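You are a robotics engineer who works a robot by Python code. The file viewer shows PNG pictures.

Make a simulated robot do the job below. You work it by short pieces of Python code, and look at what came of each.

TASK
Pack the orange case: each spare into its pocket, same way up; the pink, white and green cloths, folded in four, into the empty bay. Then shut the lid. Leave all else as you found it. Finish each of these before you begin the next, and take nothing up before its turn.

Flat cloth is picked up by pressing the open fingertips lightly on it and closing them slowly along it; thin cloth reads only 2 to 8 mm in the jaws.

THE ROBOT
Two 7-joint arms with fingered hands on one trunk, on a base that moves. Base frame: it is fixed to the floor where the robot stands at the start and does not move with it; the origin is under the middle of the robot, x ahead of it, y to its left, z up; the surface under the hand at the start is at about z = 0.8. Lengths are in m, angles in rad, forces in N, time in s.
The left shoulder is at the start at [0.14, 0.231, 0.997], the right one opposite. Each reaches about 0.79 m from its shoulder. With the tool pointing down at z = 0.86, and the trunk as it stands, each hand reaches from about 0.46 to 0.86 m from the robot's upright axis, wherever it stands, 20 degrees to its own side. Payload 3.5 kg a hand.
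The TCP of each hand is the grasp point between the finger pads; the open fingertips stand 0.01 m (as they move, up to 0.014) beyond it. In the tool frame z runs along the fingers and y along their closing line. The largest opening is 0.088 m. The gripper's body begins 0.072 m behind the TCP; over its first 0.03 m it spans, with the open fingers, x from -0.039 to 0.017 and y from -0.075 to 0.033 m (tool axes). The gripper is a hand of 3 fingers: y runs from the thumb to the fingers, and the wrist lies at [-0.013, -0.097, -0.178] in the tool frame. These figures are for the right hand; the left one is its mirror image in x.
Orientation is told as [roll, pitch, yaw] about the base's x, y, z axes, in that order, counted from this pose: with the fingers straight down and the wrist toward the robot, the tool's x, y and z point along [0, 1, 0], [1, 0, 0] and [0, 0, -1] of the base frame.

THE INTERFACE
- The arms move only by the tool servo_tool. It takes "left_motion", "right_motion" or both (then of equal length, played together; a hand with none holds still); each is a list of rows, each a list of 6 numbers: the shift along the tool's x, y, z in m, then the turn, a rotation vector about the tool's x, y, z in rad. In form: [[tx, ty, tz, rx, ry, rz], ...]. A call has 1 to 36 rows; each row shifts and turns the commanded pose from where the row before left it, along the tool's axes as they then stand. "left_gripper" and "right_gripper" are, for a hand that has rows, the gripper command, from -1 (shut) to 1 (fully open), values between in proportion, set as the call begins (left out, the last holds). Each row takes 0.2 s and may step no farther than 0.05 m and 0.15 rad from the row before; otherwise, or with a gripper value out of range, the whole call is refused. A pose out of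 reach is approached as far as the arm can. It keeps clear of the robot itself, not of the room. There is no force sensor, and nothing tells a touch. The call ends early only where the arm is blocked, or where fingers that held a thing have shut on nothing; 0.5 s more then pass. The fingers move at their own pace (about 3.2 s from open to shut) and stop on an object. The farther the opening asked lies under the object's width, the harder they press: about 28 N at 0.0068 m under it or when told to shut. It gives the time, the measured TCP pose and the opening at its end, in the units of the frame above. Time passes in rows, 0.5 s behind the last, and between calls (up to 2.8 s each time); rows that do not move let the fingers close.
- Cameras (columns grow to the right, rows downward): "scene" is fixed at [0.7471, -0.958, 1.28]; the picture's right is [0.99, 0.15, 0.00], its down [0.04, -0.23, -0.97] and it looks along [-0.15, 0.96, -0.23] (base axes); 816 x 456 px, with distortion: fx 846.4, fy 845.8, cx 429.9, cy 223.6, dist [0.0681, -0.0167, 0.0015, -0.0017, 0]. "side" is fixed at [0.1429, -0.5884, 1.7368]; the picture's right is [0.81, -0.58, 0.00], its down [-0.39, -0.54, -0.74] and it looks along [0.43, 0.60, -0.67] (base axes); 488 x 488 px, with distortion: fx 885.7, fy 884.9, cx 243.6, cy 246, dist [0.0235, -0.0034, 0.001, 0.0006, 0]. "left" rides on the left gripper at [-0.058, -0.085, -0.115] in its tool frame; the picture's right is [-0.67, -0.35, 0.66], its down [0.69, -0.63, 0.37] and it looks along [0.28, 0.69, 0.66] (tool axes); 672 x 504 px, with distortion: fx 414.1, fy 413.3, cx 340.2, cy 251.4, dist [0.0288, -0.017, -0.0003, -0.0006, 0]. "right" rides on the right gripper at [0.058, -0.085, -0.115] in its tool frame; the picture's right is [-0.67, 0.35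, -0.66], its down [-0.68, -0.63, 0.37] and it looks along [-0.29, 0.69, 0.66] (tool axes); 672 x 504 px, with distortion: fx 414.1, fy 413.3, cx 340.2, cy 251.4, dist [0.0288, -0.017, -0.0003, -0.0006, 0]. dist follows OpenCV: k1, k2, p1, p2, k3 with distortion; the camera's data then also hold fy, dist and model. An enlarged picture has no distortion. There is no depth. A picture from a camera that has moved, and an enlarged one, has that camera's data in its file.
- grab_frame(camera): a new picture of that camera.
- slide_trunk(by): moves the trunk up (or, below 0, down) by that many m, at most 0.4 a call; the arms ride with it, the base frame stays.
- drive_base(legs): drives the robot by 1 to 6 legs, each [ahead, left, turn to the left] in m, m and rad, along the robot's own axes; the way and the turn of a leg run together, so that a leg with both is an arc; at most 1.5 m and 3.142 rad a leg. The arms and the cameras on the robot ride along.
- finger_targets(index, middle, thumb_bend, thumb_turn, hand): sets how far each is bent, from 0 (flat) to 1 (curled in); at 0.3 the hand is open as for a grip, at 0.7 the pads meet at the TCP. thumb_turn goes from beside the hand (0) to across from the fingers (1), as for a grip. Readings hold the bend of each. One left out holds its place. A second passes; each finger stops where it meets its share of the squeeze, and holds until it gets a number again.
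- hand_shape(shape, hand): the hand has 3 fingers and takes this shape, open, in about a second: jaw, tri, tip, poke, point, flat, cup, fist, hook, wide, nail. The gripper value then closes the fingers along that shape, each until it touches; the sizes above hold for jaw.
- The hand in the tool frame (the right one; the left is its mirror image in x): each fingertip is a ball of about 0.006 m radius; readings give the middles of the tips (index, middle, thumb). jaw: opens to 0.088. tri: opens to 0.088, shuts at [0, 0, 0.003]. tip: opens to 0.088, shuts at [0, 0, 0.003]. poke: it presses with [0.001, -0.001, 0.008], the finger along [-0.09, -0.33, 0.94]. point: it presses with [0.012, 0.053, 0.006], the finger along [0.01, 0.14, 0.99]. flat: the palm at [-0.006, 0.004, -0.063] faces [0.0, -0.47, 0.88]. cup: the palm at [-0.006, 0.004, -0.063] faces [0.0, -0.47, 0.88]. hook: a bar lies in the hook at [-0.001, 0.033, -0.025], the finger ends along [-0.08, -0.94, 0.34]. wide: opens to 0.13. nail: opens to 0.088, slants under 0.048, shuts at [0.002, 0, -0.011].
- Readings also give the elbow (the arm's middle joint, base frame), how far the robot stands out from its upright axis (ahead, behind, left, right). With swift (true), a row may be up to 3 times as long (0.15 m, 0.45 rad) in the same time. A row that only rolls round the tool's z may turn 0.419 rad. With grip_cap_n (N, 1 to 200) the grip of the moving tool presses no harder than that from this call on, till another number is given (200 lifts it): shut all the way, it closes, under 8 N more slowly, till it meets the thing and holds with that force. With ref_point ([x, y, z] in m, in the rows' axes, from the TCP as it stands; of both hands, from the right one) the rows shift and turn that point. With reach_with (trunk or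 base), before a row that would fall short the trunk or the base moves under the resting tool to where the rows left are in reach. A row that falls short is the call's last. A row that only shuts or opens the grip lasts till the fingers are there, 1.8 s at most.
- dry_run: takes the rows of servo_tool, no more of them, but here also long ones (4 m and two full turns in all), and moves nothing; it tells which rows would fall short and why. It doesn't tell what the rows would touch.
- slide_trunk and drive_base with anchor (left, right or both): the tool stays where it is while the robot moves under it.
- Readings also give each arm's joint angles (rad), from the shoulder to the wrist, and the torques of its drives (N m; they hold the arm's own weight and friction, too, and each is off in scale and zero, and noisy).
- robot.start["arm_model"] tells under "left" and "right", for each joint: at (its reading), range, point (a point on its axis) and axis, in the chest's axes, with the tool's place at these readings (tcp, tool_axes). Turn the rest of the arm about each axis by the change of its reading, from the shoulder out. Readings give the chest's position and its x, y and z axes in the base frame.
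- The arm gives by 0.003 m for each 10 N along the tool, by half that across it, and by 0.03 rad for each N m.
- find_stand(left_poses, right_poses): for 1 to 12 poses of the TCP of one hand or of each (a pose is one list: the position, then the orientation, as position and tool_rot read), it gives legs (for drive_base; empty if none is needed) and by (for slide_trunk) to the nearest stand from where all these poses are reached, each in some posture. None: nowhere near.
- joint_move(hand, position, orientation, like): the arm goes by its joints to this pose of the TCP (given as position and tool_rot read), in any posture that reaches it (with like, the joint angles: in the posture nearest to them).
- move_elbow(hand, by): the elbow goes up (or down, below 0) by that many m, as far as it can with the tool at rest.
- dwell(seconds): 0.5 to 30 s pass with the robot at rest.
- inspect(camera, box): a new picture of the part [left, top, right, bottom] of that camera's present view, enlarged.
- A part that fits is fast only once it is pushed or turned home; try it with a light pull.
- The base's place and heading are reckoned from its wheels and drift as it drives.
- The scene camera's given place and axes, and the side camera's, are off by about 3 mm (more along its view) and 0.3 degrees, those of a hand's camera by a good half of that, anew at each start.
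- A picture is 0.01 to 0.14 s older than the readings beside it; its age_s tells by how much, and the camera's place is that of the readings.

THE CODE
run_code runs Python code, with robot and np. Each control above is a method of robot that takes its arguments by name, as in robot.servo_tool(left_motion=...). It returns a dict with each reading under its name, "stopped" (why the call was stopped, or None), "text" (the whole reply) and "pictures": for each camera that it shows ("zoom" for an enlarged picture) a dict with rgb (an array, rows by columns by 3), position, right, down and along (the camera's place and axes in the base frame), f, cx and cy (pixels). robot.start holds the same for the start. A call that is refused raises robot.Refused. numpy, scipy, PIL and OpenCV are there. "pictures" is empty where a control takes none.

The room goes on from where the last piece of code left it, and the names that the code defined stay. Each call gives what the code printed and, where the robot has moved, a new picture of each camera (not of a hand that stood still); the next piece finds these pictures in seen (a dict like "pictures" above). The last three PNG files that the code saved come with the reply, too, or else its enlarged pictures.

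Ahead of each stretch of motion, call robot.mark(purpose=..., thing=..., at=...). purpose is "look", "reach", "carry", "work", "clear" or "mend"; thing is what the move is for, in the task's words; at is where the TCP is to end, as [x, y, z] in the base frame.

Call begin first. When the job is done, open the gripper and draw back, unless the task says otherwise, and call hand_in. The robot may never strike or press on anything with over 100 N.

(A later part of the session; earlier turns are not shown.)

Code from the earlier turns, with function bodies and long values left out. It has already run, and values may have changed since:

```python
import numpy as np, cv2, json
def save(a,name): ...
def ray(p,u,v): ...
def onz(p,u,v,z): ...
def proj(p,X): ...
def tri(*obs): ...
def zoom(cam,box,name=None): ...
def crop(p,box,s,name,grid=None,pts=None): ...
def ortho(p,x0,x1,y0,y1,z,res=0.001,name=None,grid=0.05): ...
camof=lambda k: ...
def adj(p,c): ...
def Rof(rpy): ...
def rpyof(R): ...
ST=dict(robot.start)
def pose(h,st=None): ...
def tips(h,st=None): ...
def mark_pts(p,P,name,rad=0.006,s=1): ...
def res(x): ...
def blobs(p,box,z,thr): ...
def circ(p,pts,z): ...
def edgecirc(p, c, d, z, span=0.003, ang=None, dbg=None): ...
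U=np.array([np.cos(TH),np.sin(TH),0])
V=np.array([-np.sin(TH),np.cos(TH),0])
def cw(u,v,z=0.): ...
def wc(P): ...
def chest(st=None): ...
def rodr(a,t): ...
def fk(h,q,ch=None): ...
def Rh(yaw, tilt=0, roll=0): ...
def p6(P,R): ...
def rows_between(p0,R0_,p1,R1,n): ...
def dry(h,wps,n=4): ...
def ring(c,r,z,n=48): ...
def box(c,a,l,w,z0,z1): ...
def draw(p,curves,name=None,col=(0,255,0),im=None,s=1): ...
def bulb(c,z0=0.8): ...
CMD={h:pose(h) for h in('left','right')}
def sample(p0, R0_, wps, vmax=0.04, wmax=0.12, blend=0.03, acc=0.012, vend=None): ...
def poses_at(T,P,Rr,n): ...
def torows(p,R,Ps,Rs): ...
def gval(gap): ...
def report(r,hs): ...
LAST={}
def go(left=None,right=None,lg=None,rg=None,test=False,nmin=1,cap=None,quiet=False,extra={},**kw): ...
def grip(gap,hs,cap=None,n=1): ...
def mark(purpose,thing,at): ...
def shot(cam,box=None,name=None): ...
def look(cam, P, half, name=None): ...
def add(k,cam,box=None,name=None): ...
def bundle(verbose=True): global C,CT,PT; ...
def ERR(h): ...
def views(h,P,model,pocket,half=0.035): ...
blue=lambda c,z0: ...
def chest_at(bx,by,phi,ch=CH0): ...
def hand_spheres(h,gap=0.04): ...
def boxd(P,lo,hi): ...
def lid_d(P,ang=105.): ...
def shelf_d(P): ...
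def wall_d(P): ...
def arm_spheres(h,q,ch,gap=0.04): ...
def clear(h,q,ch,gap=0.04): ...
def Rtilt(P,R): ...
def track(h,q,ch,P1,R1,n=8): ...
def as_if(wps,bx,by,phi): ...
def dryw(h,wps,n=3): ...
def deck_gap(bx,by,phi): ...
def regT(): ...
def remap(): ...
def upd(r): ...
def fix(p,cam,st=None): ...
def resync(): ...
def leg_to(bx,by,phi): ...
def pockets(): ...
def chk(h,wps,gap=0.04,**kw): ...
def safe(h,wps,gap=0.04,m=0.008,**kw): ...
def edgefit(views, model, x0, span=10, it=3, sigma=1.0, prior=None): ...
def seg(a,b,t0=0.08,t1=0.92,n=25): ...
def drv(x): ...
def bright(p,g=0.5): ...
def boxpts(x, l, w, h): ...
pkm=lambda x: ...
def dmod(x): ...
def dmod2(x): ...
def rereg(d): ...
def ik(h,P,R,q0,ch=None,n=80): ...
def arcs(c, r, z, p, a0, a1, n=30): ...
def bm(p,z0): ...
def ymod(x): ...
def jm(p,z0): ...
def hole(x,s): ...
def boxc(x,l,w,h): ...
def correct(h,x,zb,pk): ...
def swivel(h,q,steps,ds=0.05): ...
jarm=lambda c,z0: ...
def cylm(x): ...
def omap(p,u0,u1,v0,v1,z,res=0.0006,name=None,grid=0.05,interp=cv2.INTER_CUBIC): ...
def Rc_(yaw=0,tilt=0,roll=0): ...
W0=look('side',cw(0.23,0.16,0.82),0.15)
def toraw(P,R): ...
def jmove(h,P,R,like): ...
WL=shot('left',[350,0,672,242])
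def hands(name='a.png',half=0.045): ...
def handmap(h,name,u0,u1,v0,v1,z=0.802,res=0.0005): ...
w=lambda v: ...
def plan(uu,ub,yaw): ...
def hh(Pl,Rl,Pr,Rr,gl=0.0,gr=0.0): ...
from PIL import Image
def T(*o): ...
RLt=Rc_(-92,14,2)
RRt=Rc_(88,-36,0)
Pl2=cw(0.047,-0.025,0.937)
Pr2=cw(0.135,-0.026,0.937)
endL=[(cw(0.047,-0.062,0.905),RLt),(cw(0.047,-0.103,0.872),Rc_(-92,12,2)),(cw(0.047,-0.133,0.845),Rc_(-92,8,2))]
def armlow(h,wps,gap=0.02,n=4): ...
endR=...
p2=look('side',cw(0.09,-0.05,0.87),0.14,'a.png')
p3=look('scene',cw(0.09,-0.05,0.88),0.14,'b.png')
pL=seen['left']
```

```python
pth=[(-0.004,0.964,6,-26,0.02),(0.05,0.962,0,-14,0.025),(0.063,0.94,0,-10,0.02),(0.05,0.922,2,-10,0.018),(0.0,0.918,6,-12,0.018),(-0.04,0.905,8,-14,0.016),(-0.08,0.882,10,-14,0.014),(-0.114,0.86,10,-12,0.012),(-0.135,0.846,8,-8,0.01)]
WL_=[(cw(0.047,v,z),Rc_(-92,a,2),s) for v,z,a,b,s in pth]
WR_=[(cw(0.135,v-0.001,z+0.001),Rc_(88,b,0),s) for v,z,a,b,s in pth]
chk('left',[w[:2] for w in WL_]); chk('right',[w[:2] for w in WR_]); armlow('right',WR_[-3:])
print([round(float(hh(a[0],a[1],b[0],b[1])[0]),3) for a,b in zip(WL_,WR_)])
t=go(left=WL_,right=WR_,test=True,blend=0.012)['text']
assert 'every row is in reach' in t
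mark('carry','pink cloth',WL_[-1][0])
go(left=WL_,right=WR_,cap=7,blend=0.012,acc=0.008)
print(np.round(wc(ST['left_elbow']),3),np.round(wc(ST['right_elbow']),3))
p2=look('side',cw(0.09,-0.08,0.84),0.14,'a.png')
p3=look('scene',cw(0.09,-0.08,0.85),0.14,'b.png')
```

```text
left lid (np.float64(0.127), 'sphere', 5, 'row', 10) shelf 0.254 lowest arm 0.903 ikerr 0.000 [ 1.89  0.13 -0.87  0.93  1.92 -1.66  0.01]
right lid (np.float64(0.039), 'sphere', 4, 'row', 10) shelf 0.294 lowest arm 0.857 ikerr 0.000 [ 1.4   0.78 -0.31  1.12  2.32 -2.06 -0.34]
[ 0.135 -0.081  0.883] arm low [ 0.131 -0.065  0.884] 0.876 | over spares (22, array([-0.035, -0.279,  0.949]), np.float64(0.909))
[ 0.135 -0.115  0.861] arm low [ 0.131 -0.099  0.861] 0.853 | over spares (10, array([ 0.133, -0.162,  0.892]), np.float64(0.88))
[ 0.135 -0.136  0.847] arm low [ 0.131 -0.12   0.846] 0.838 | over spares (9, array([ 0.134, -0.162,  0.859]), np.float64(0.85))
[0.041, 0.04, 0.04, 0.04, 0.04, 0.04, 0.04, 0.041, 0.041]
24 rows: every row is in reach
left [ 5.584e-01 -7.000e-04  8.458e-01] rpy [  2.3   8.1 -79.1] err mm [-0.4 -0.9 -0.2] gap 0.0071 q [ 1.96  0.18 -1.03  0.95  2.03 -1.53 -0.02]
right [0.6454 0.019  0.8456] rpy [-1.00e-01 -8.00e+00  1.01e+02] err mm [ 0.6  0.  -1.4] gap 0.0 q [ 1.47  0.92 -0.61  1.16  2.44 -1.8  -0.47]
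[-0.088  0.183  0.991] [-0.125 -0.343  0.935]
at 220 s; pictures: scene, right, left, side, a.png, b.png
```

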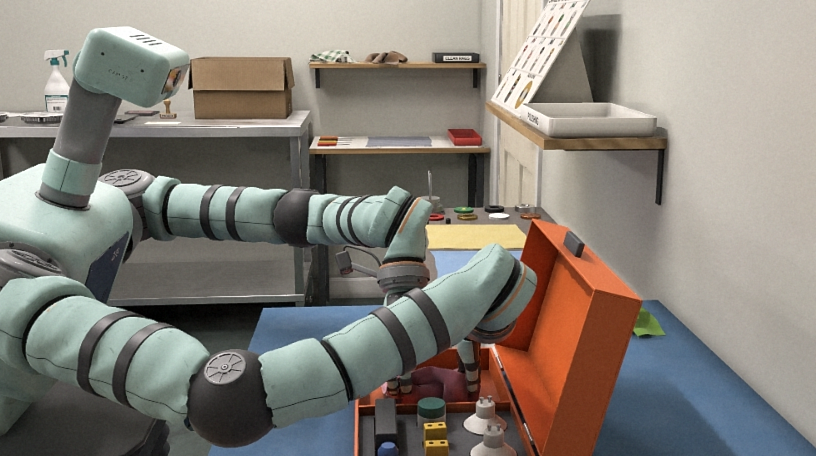

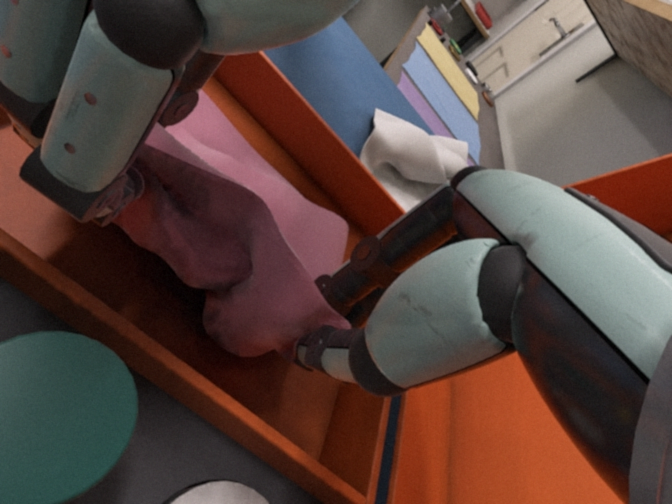

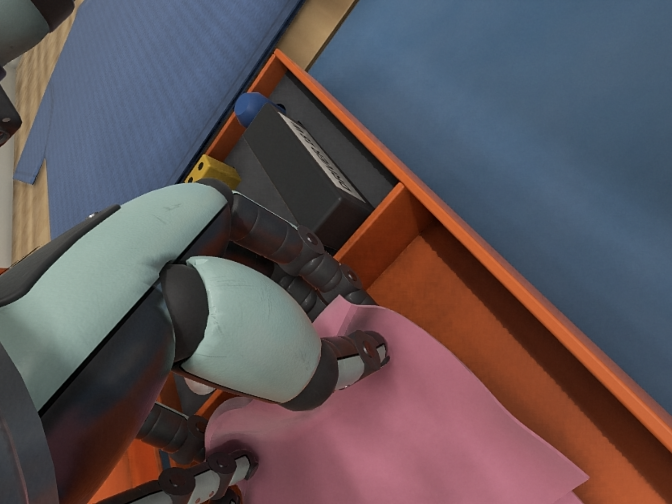

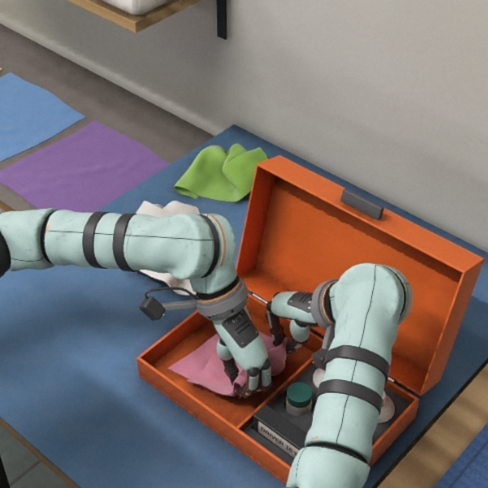

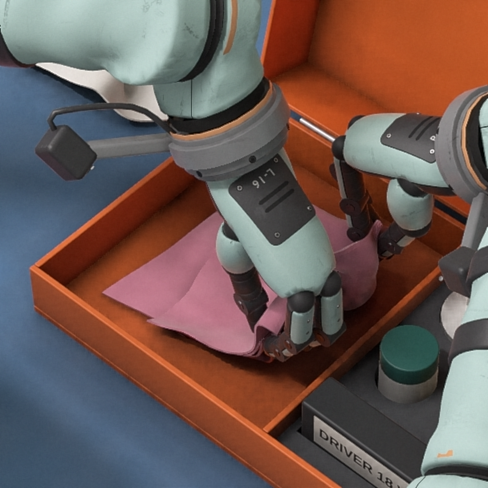

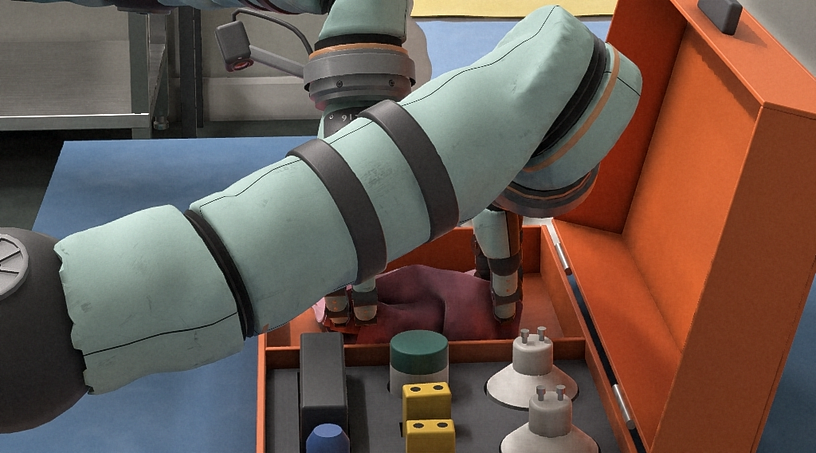

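```python
Pl,Rl=CMD['left']; Pr,Rr=CMD['right']
mark('clear','pink cloth',Pl+[0,0,0.08])
go(left=[(Pl-0.003*U,Rl)],right=[(Pr+0.003*U,Rr)],lg=0.032,rg=0.032,cap=15,nmin=5)
go(left=[(Pl+[0,0,0.04]-0.006*U,Rl,0.015),(cw(0.03,-0.09,0.94),Rc_(-88,0,2))],right=[(Pr+[0,0,0.04]+0.003*U,Rr,0.015),(cw(0.125,-0.11,0.94),Rc_(84,-5,0))],blend=0.015)
p2=look('side',cw(0.09,-0.08,0.83),0.13,'a.png')
p3=look('scene',cw(0.09,-0.08,0.83),0.14,'b.png')
handmap('left','c.png',-0.02,0.21,-0.2,0.03,z=0.812,res=0.0004)
```

```text
left [ 0.5555 -0.0016  0.8464] rpy [  2.3   8.1 -79.1] err mm [-0.4 -1.1  0.4] gap 0.0325 q [ 1.96  0.18 -1.04  0.97  2.02 -1.53 -0.  ]
right [0.6483 0.0198 0.8463] rpy [-1.00e-01 -8.00e+00  1.01e+02] err mm [ 0.6  0.2 -0.7] gap 0.0291 q [ 1.48  0.92 -0.61  1.14  2.44 -1.81 -0.48]
left [0.5319 0.0402 0.9397] rpy [  1.9   0.  -74.8] err mm [-0.2  0.  -0.3] gap 0.0325 q [ 1.97  0.44 -0.93  1.3   2.1  -1.55  0.21]
right [0.6294 0.0417 0.9392] rpy [ 0.  -5.2 97.3] err mm [ 0.2 -0.4 -0.8] gap 0.0291 q [ 1.68  0.96 -0.67  1.22  2.49 -1.86 -0.2 ]
at 224 s; pictures: scene, right, left, side, a.png, b.png, c.png
```

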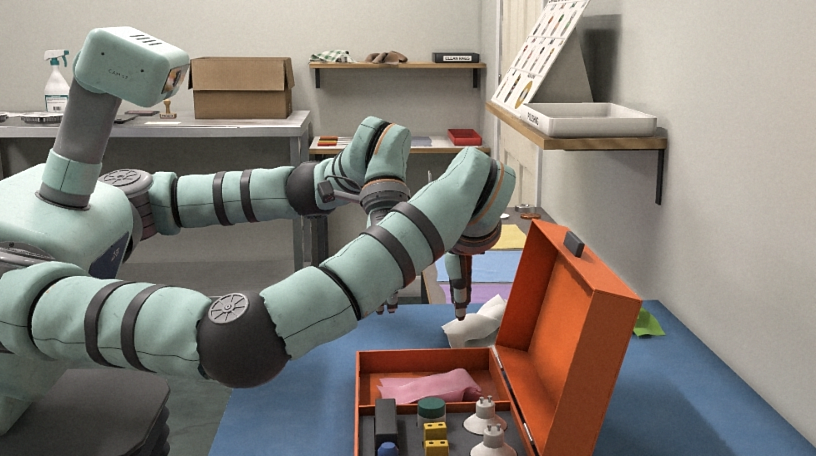

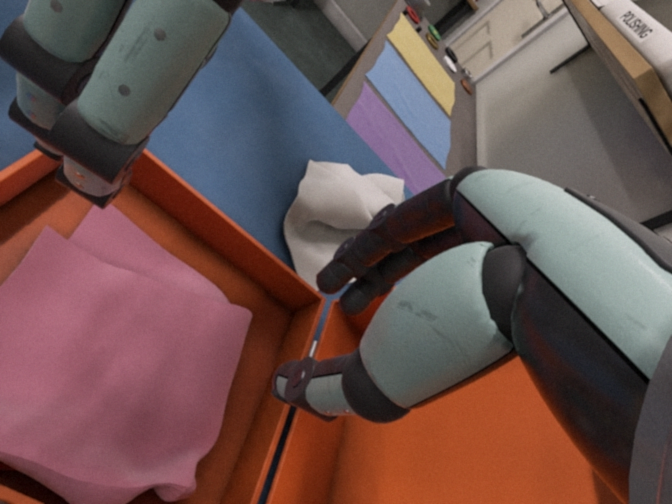

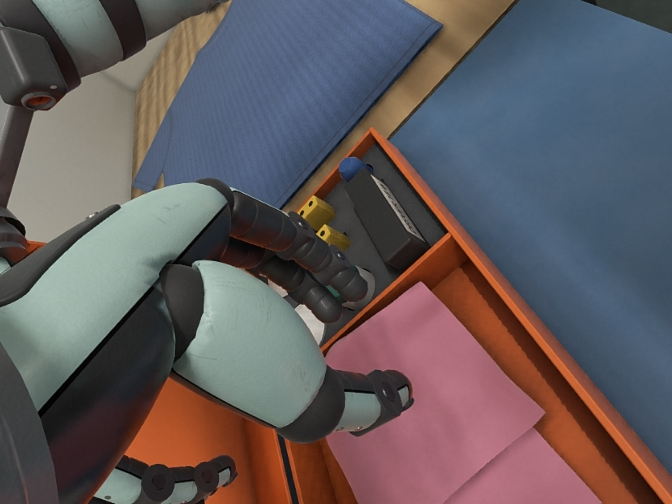

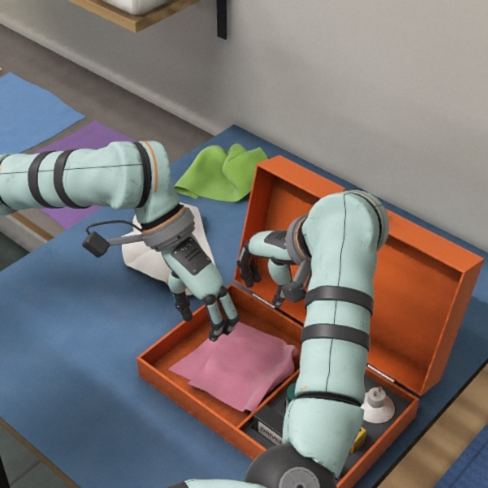

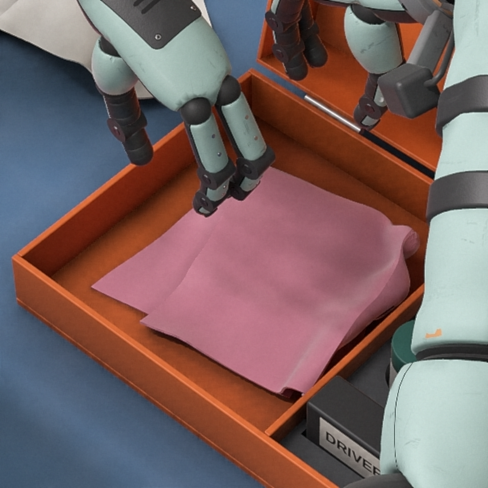

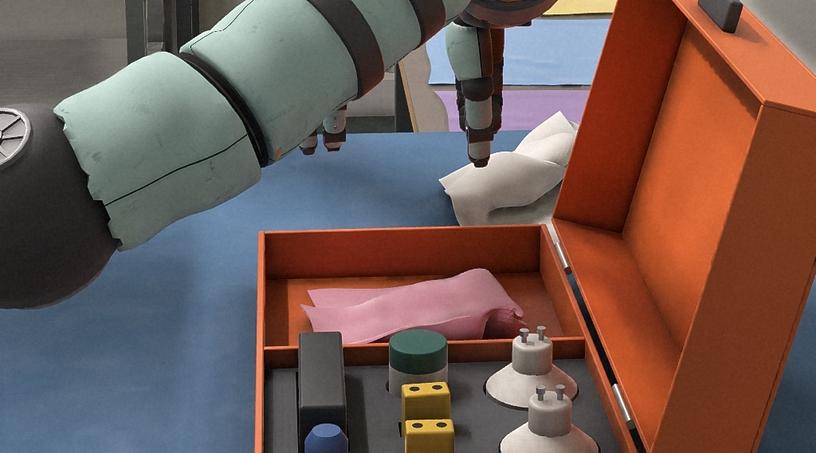

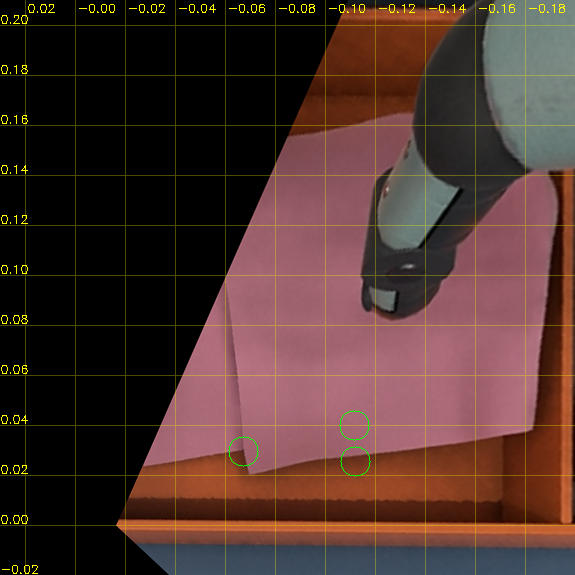

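```python
Image.fromarray(W0['rgb']).save('a.png')
Image.fromarray(WL['rgb']).save('b.png')
WR1=look('right',cw(0.22,0.15,0.82),0.12,'c.png')
print(np.round(wc(WL['position']),3),np.round(wc(WR1['position']),3))
```

```text
[-0.018  0.22   1.036] [ 0.059 -0.199  1.045]
at 224 s; pictures: a.png, b.png, c.png
```

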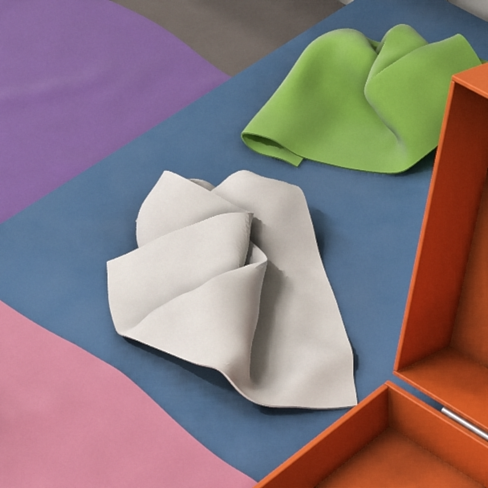

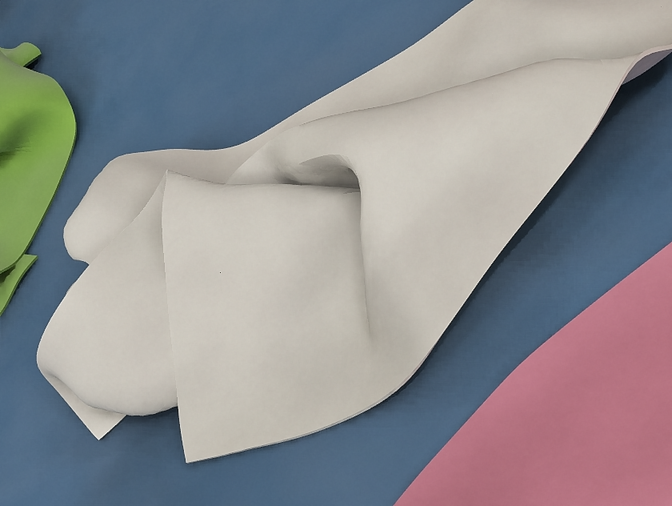

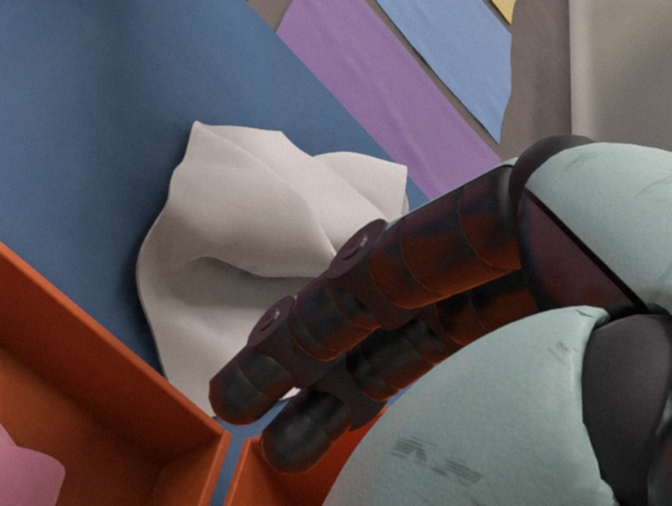

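```python
print('B',T((W0,107,262),(WL,187,462)),T((W0,107,262),(WR1,195,122)))
for a in [(252,212),(265,260),(165,171)]:
    print('kink',a,T((W0,*a),(WL,166,170)))
print('A',np.round(wc(onz(W0,357,404,0.802)),4))
for a in [(300,408),(262,405),(352,350),(330,290),(305,200)]: print(a,np.round(wc(onz(W0,*a,0.802)),4))
# edge curves by epipolar matching
def curve(p1,pts1,p2,pts2,n=200):
    pts2=np.array(pts2,float); s=np.r_[0,np.cumsum(np.linalg.norm(np.diff(pts2,axis=0),axis=1))]
    t=np.linspace(0,s[-1],n); Q=np.c_[np.interp(t,s,pts2[:,0]),np.interp(t,s,pts2[:,1])]
    out=[]
    for a in pts1:
        e=[tri((p1,*a),(p2,*b)) for b in Q]; k=int(np.argmin([x[1][0] for x in e]))
        out.append(e[k][0]); print(a,np.round(Q[k]),np.round(wc(e[k][0]),4),round(e[k][1][0],4))
    return np.array(out)
print('near edge')
E1=curve(W0,[(108,290),(112,320),(122,335),(160,350),(200,364),(225,375)],WL,[(187,462),(260,448),(340,422),(400,390),(440,335),(500,255),(580,150),(630,70),(672,48)])
print('left edge')
E2=curve(W0,[(130,252),(160,240),(200,222),(230,213)],WL,[(187,462),(176,380),(165,280),(162,210),(166,170)])
```

```text
B (array([0.1717, 0.223 , 0.8081]), array([0.0001, 0.0001])) (array([0.151 , 0.2047, 0.8033]), array([0.0221, 0.0221]))
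kink (252, 212) (array([0.2336, 0.1555, 0.846 ]), array([0.0009, 0.0009]))
kink (265, 260) (array([0.2396, 0.148 , 0.8251]), array([0.0126, 0.0126]))
kink (165, 171) (array([0.1793, 0.1722, 0.8948]), array([0.0071, 0.0071]))
A [0.1871 0.027  0.802 ]
(300, 408) [0.1628 0.0497 0.802 ]
(262, 405) [0.1499 0.068  0.802 ]
(352, 350) [0.2187 0.06   0.802 ]
(330, 290) [0.2491 0.1063 0.802 ]
(305, 200) [0.3016 0.1773 0.802 ]
near edge
(108, 290) [256. 449.] [0.1564 0.2057 0.8057] 0.0001
(112, 320) [351. 416.] [0.1377 0.1819 0.8081] 0.0
(122, 335) [393. 394.] [0.1345 0.17   0.8054] 0.0
(160, 350) [495. 262.] [0.1303 0.1311 0.8205] 0.0
(200, 364) [604. 112.] [0.1283 0.0946 0.834 ] 0.0
(225, 375) [630.  70.] [0.134  0.0803 0.8301] 0.0
left edge
(130, 252) [180. 411.] [0.1819 0.212  0.8161] 0.0
(160, 240) [172. 348.] [0.1951 0.1983 0.825 ] 0.0001
(200, 222) [164. 252.] [0.2106 0.1775 0.8415] 0.0
(230, 213) [165. 185.] [0.2213 0.1616 0.8509] 0.0
at 224 s; pictures: none, as the robot has not moved
```

```python
def dirv(a): return np.cos(np.radians(a))*U+np.sin(np.radians(a))*V
gp=0.046; hs=gp/2+0.006
thA=cw(0.1871,0.027,0.809)+0.019*dirv(136)+0.004*dirv(46)
thB=cw(0.1717,0.223,0.809)+0.020*dirv(-130)+0.002*dirv(-40)
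RA=Rc_(48,-1); RB=Rc_(-46,-4)
PA=thA+hs*dirv(48); PB=thB+hs*dirv(-46)+[0,0,0.0015]
print(np.round(wc(PA),4),np.round(wc(PB),4),hh(PB,RB,PA,RA,gp,gp))
u0=0.03
def seq(v,P,R,sg):
    return [(P+[0,0,0.06],R),(P,R),(cw(0.10,v+sg*0.01,0.93),Rc_(sg*15,-10)),(cw(u0-0.05,v,1.05),Rc_(0,-25)),(cw(u0,v,1.01),Rc_(0,-20)),(cw(u0+0.13,v,0.90),Rc_(0,-8)),(cw(u0+0.065,v,0.82),Rc_(0,-1))]
sl=seq(0.267,PB,RB,-1); sr=seq(0.045,PA,RA,1)
chk('left',sl); chk('right',[(cw(0.13,0.0,0.93),Rc_(62,-3))]+sr)
print(dryw('left',sl)); print(dryw('right',[(cw(0.13,0.0,0.93),Rc_(62,-3))]+sr))
print([round(float(hh(a[0],a[1],b[0],b[1])[0]),3) for a,b in zip(sl,sr)])
```

```text
[0.1956 0.0646 0.809 ] [0.1805 0.1855 0.8105] (np.float64(0.038), 2, 2)
left lid (np.float64(0.072), 'sphere', 5, 'row', 5) shelf 0.172 lowest arm 0.876 ikerr 0.000 [ 1.5   1.31 -1.    2.    1.46 -1.53  1.57]
right lid (np.float64(0.02), 'sphere', 13, 'row', 7) shelf 0.281 lowest arm 0.878 ikerr 0.000 [ 1.92  0.71 -1.35  1.73  1.51 -1.72  2.02]
every row is in reach
right hand would fall short: row 6, 7, 8, 9, 10, 11, 12, 13, 14, 15, 16, 17, 18, 19, 20, 21, 22, 23, 24 (row 6: the arm would meet the other arm; short by 0.032 m and 0.07 rad; another posture of the arm reaches the last pose; with reach_with the robot looks for a place from which the rows are in reach)
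[0.045, 0.045, 0.095, 0.054, 0.054, 0.054, 0.054]
at 224 s; pictures: scene, side
```

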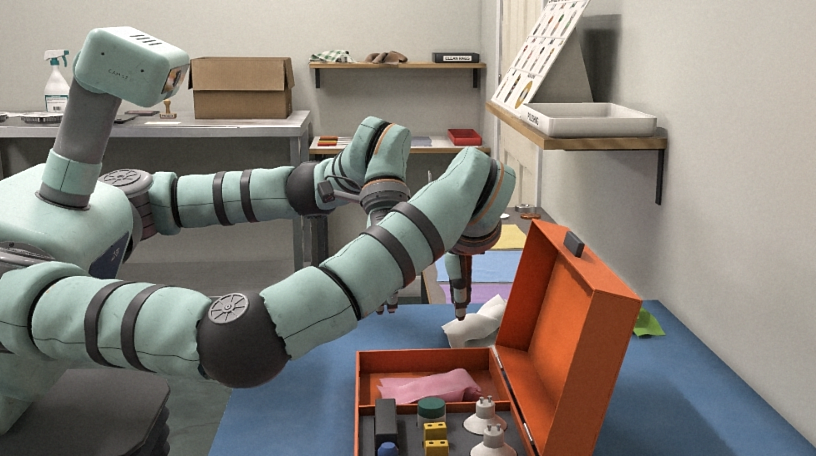

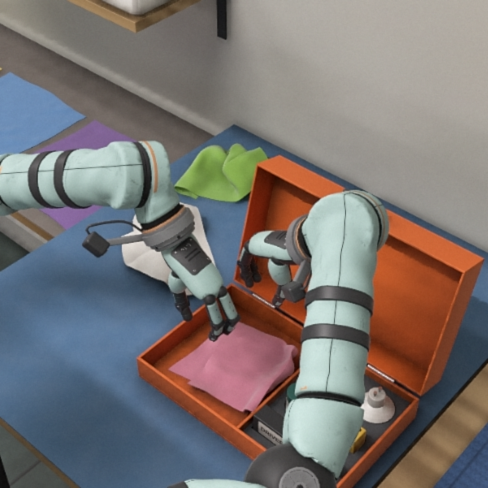

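```python
def both_hh(WLs,WRs,gl=0.03,gr=0.03,n=24,**kw):
    a=sample(*CMD['left'],WLs,**kw); b=sample(*CMD['right'],WRs,**kw)
    A=poses_at(*a,n); B=poses_at(*b,n)
    return [round(float(hh(A[0][i],A[1][i],B[0][i],B[1][i],gl,gr)[0]),3) for i in range(n)]
aL=[(cw(0.065,0.10,0.945),Rc_(-68,-3)),(PB+[0,0,0.075]-0.01*U,RB)]
aR=[(cw(0.122,-0.01,0.925),Rc_(62,-3)),(PA+[0,0,0.05]-0.006*U,RA)]
print(both_hh(aL,aR))
chk('right',aR,gap=gp); chk('right',aR+[(PA,RA)],gap=gp); chk('left',aL,gap=gp)
print(go(left=aL+sl[1:],right=aR+sr[1:],test=True)['text'][:400])
```

```text
[0.05, 0.049, 0.048, 0.046, 0.044, 0.041, 0.038, 0.036, 0.036, 0.035, 0.036, 0.039, 0.042, 0.044, 0.044, 0.044, 0.045, 0.044, 0.043, 0.044, 0.045, 0.046, 0.046, 0.047]
right lid (np.float64(0.029), 'sphere', 13, 'row', 7) shelf 0.282 lowest arm 0.913 ikerr 0.000 [ 1.75  0.52 -0.81  1.08  1.65 -1.45  0.41]
right lid (np.float64(0.015), 'sphere', 14, 'row', 8) shelf 0.288 lowest arm 0.867 ikerr 0.000 [ 1.67  0.48 -0.82  1.05  1.57 -1.35  0.34]
left lid (np.float64(0.125), 'sphere', 5, 'row', 6) shelf 0.178 lowest arm 0.913 ikerr 0.000 [ 1.56  0.96 -0.71  1.43  1.85 -1.46  0.36]
31 rows: every row is in reach
every row is in reach
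left fingertips at the last pose, as now bent (base frame): [[0.541, 0.398, 0.818], [0.538, 0.412, 0.818], [0.496, 0.393, 0.818]]
right fingertips at the last pose, as now bent (base frame): [[0.589, 0.192, 0.815], [0.592, 0.179, 0.816], [0.546, 0.177, 0.816]]
at 224 s; pictures: scene, side
```

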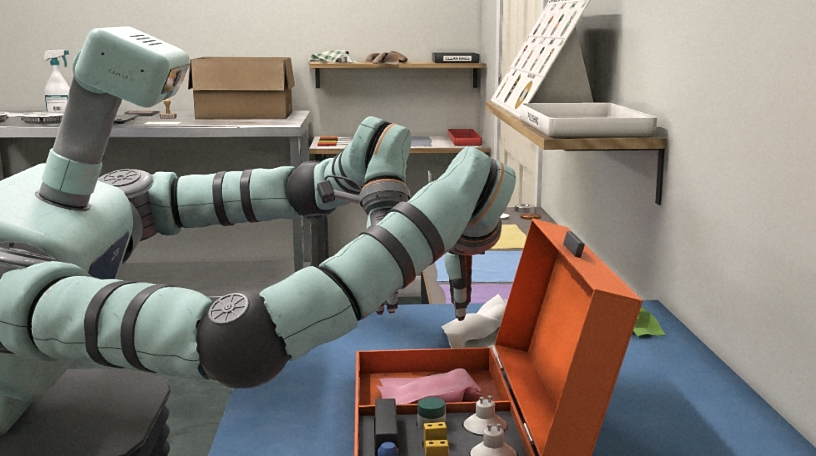

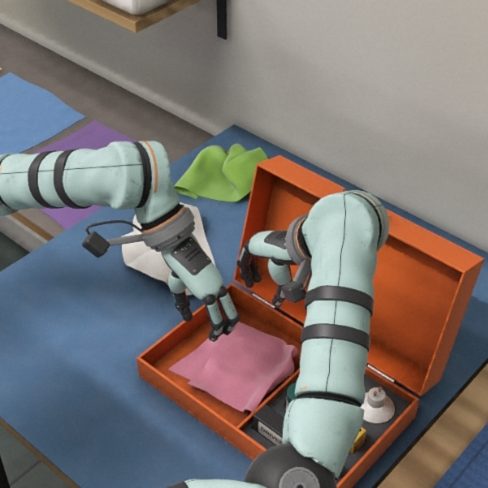

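```python
RA=Rc_(48,-1,-3)
aR=[(cw(0.122,-0.01,0.925),Rc_(62,-3,-2)),(PA+[0,0,0.05]-0.006*U,RA)]
mark('reach','white cloth',PA)
go(left=aL,right=aR,lg=gp,rg=gp,cap=7,vmax=0.035)
print(np.round(wc(ST['left_elbow']),3),np.round(wc(ST['right_elbow']),3))
handmap('left','a.png',0.1,0.32,0.08,0.32,z=0.806,res=0.0003)
handmap('right','b.png',0.1,0.3,-0.03,0.17,z=0.802,res=0.0003)
p2=look('side',cw(0.2,0.13,0.83),0.14,'c.png')
```

```text
left [0.6072 0.3393 0.8862] rpy [  0.1  -4.2 -33.1] err mm [ 0.1 -1.   0.7] gap 0.045 q [ 1.63  1.   -0.84  1.44  1.87 -1.36  0.35]
right [0.6536 0.2265 0.8587] rpy [-3.  -1.  61.1] err mm [ 0.7 -0.2 -0.3] gap 0.0443 q [ 1.8   0.56 -0.95  1.12  1.66 -1.36  0.43]
[-0.119  0.443  0.979] [-0.076 -0.212  0.976]
at 228 s; pictures: scene, right, left, side, a.png, b.png, c.png
```

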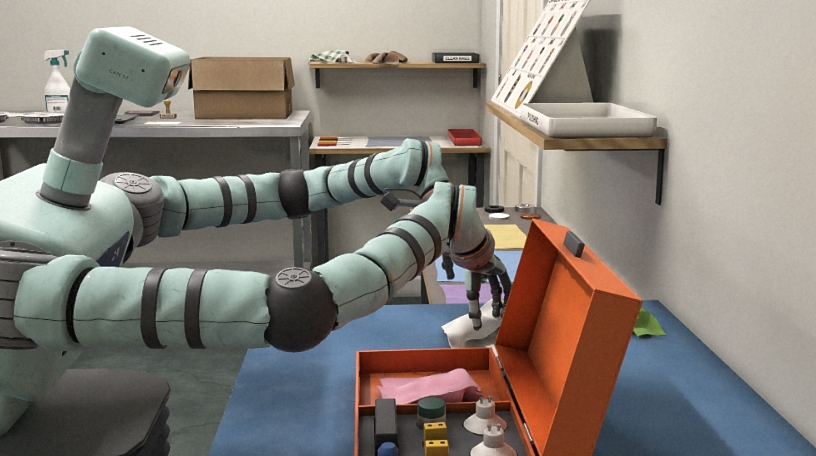

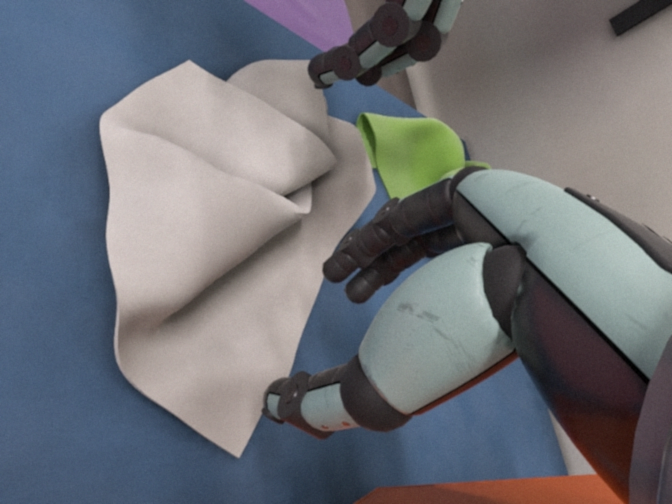

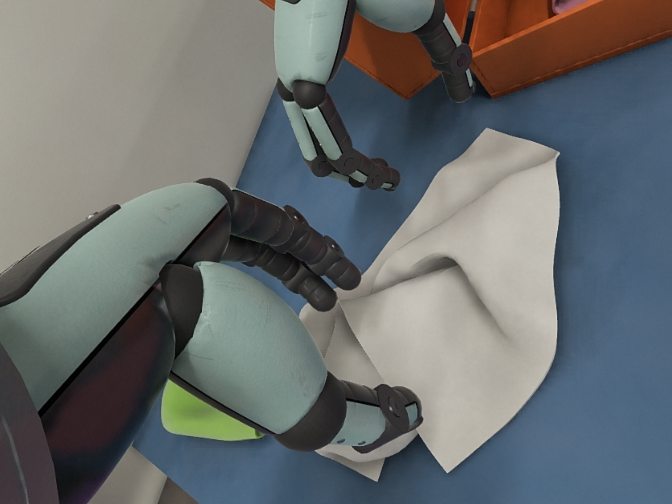

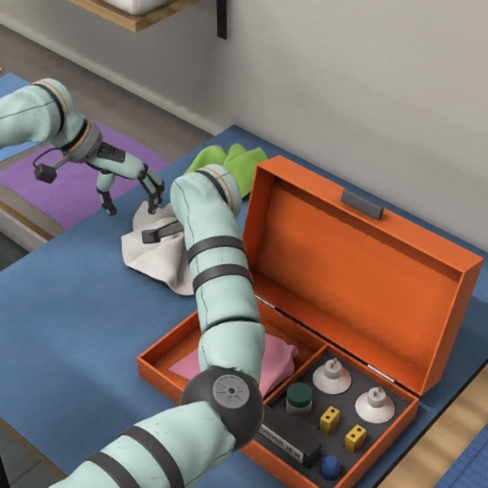

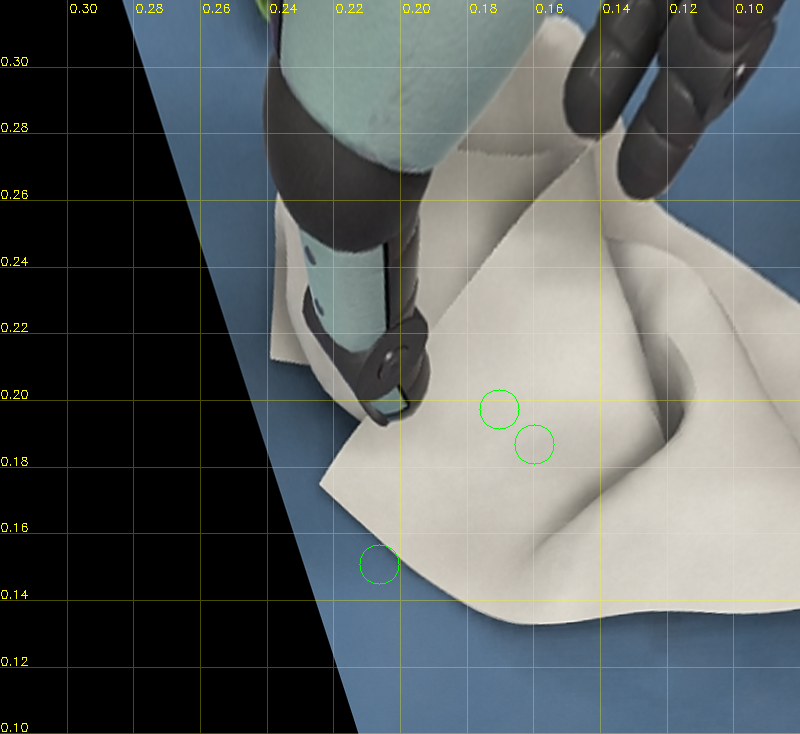

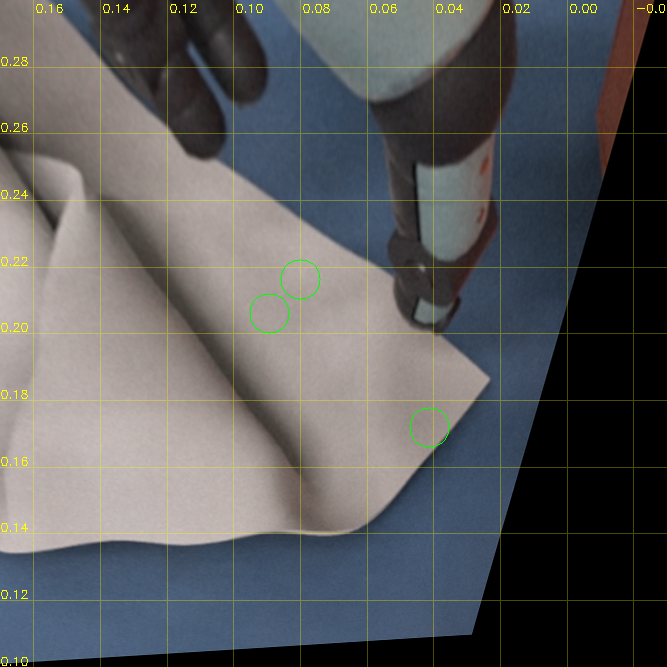

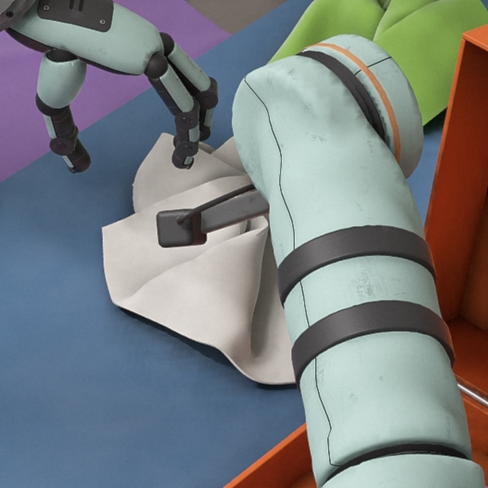

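```python
pL=seen['left']; pR=seen['right']
print('A',T((pL,488,128),(pR,239,458)),'B',T((pL,447,473),(pR,190,60)))
PA2=PA+0.002*dirv(136); PA2[2]=0.8092
RB1=Rc_(-46,-6); RB2=Rc_(-46,-1)
thB2=thB+0.002*dirv(-130); thB2[2]=0.8066
PB1=thB2-RB1@np.array([0,-0.029,0.002]); PB2=thB2-RB2@np.array([0,-0.016,0.003]); PB2[2]=0.8093
print(np.round(wc(PB1),4),np.round(wc(PB2),4))
mark('reach','white cloth',PA2)
go(left=[(PB1+[0,0,0.04],RB1,0.02),(PB1,RB1,0.011)],right=[(PA2+[0,0,0.025],RA,0.012),(PA2,RA,0.008)],blend=0.008,acc=0.006)
print(ERR('left'),ERR('right'))
look('left',PB1,0.06,'a.png'); look('right',PA2,0.06,'b.png')
```

```text
A (array([0.1885, 0.0185, 0.7984]), array([0.002, 0.002])) B (array([0.1795, 0.2232, 0.8004]), array([0.0016, 0.0016]))
[0.179  0.1843 0.8116] [0.1702 0.1934 0.8093]
left [0.6151 0.3397 0.813 ] rpy [  0.1  -6.2 -33.2] err mm [-0.5 -1.2  1.4] gap 0.0453 q [ 1.49  0.97 -0.86  1.44  1.74 -1.16  0.25]
right [0.6574 0.2293 0.8108] rpy [-3.  -0.8 61.2] err mm [0.4 0.2 1.6] gap 0.0459 q [ 1.72  0.52 -0.96  1.09  1.59 -1.28  0.38]
[-0.0005085  -0.0012246   0.00137963] [0.00038378 0.00017498 0.0016    ]
at 230 s; pictures: scene, right, left, side, a.png, b.png
```

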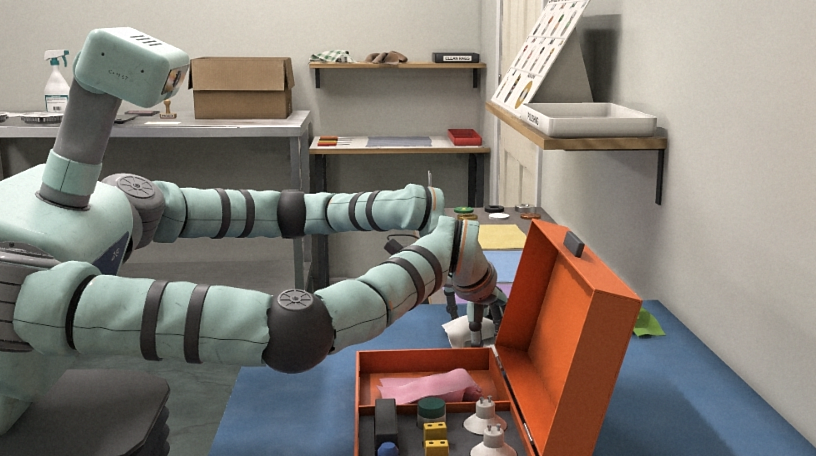

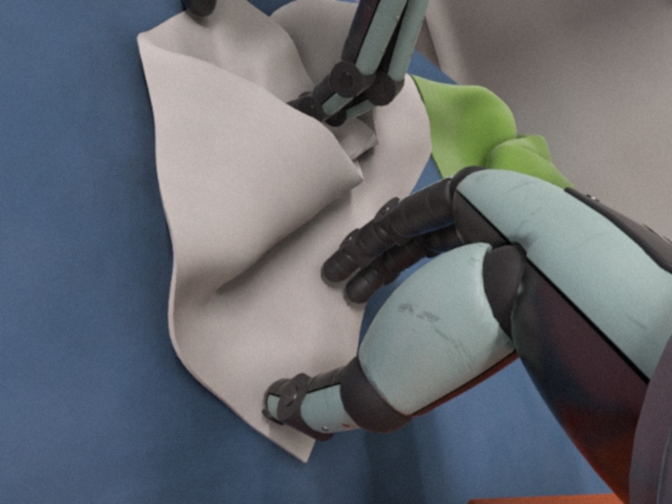

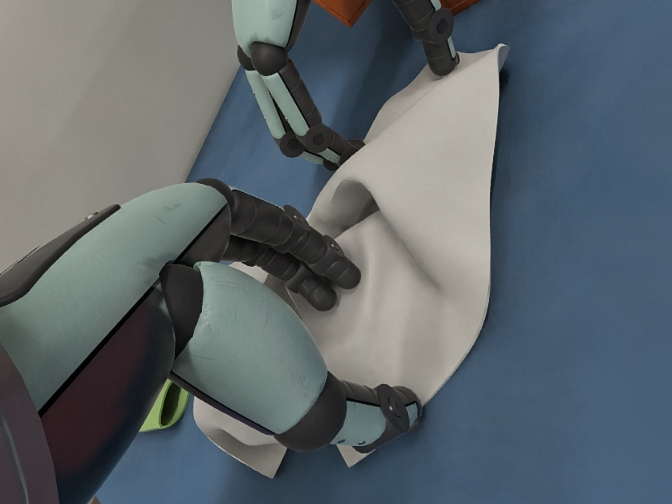

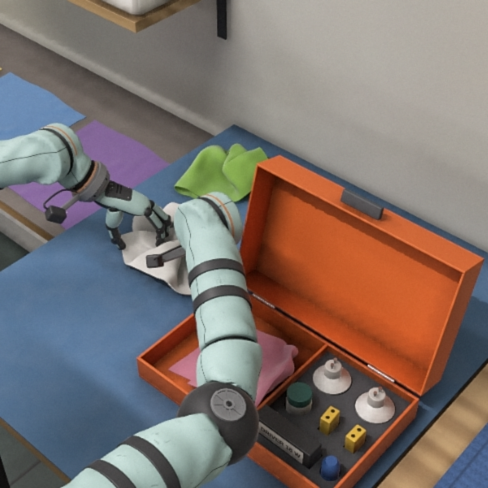

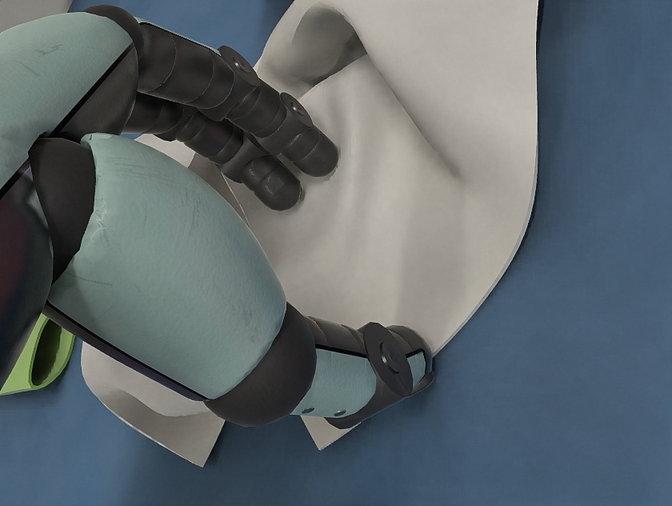

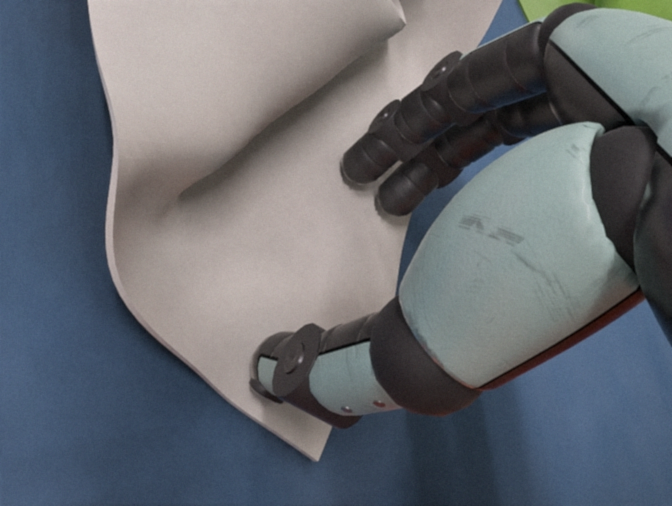

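```python
mark('reach','white cloth',PB2)
go(left=[(PB2+0.002*dirv(-46),RB2)],right=[(PA2+[0,0,0.0003],RA)],lg=0.018,rg=0.018,cap=15,nmin=5)
grip(0,['left','right'],cap=7)
look('left',PB2,0.06,'a.png'); look('right',PA2,0.06,'b.png')
```

```text
left [0.6056 0.3461 0.8112] rpy [  0.2  -1.2 -33.1] err mm [-1.  -0.6  1.9] gap 0.0205 q [ 1.53  0.98 -0.9   1.43  1.79 -1.26  0.29]
right [0.6576 0.2298 0.8102] rpy [-3.  -1.  61.1] err mm [0.6 0.7 0.7] gap 0.0081 q [ 1.72  0.52 -0.96  1.09  1.58 -1.27  0.38]
STOPPED stopped in row 5 (left hand): the held thing left the tool; the commanded pose is now the measured one
time_s: 232.2
left_position: [0.6084, 0.3421, 0.8112]
left_tool_rot: [0.004, -0.021, -0.578]
left_finger_gap: 0.0205
left_shape: jaw
left_bend: [0.59, 0.61, 0.61, 1.0]
left_fingertips: [[-0.0046, 0.0183, 0.0037], [0.009, 0.0172, 0.0027], [-0.0008, -0.0154, 0.0024]]
left_joint angles: [1.531, 0.976, -0.895, 1.433, 1.789, -1.258, 0.288]
left_joint torques: [13.01, 4.48, 4.52, 0.71, 0.03, 0.28, 0.04]
left_elbow: [0.267, 0.522, 0.948]
right_position: [0.6604, 0.2258, 0.8102]
right_tool_rot: [-0.052,
Traceback (most recent call last):
  File "code125", line 2, in <module>
    go(left=[(PB2+0.002*dirv(-46),RB2)],right=[(PA2+[0,0,0.0003],RA)],lg=0.018,rg=0.018,cap=15,nmin=5)
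    ~~^^^^^^^^^^^^^^^^^^^^^^^^^^^^^^^^^^^^^^^^^^^^^^^^^^^^^^^^^^^^^^^^^^^^^^^^^^^^^^^^^^^^^^^^^^^^^^^^
  File "code17", line 78, in go
    raise RuntimeError('stopped')
RuntimeError: stopped
at 232 s; pictures: scene, right, left, side
```

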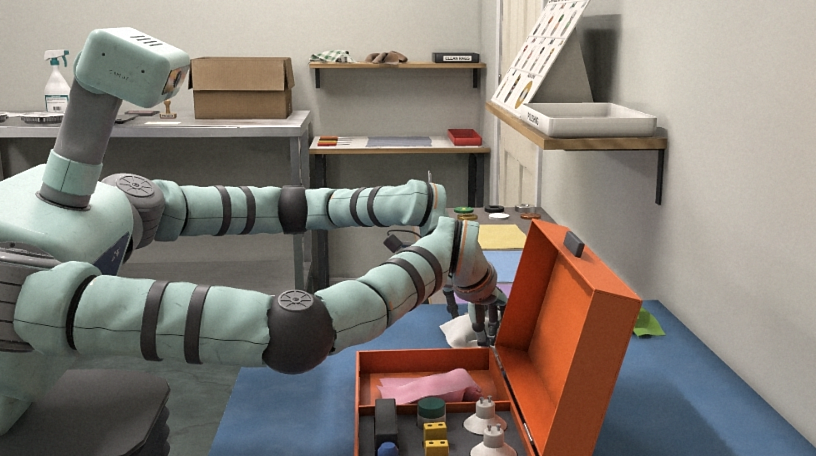

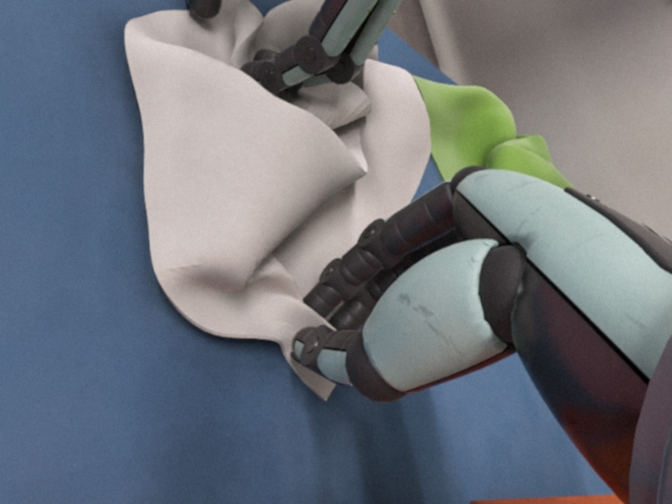

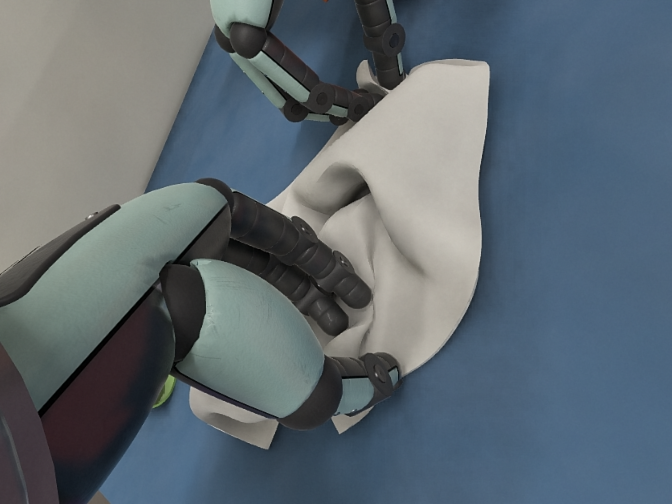

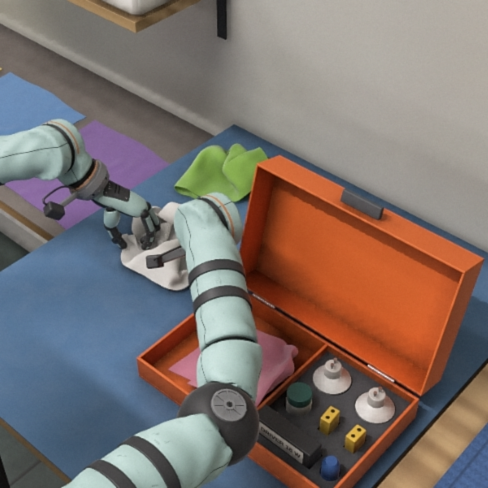

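```python
print(np.round(wc(CMD['left'][0]),4),np.round(wc(CMD['right'][0]),4),[np.round(wc(t),4) for t in tips('left')],[np.round(wc(t),4) for t in tips('right')])
print(LAST['r']['text'][:200])
look('left',PB2,0.045,'a.png'); look('right',PB2+[0,0,0.01],0.06,'b.png'); look('side',PB2+[0,0,0.01],0.06,'c.png')
```

```text
[0.1704 0.1916 0.8112] [0.1949 0.0665 0.8102] [array([0.1798, 0.1751, 0.8079]), array([0.1888, 0.1854, 0.8089]), array([0.1592, 0.2021, 0.8085])] [array([0.1956, 0.0742, 0.8082]), array([0.2072, 0.0671, 0.8074]), array([0.1893, 0.0599, 0.808 ])]
time_s: 232.2
left_position: [0.6084, 0.3421, 0.8112]
left_tool_rot: [0.004, -0.021, -0.578]
left_finger_gap: 0.0205
left_shape: jaw
left_bend: [0.59, 0.61, 0.61, 1.0]
left_fingertips: [[-0.0046, 0.01
at 232 s; pictures: a.png, b.png, c.png
```

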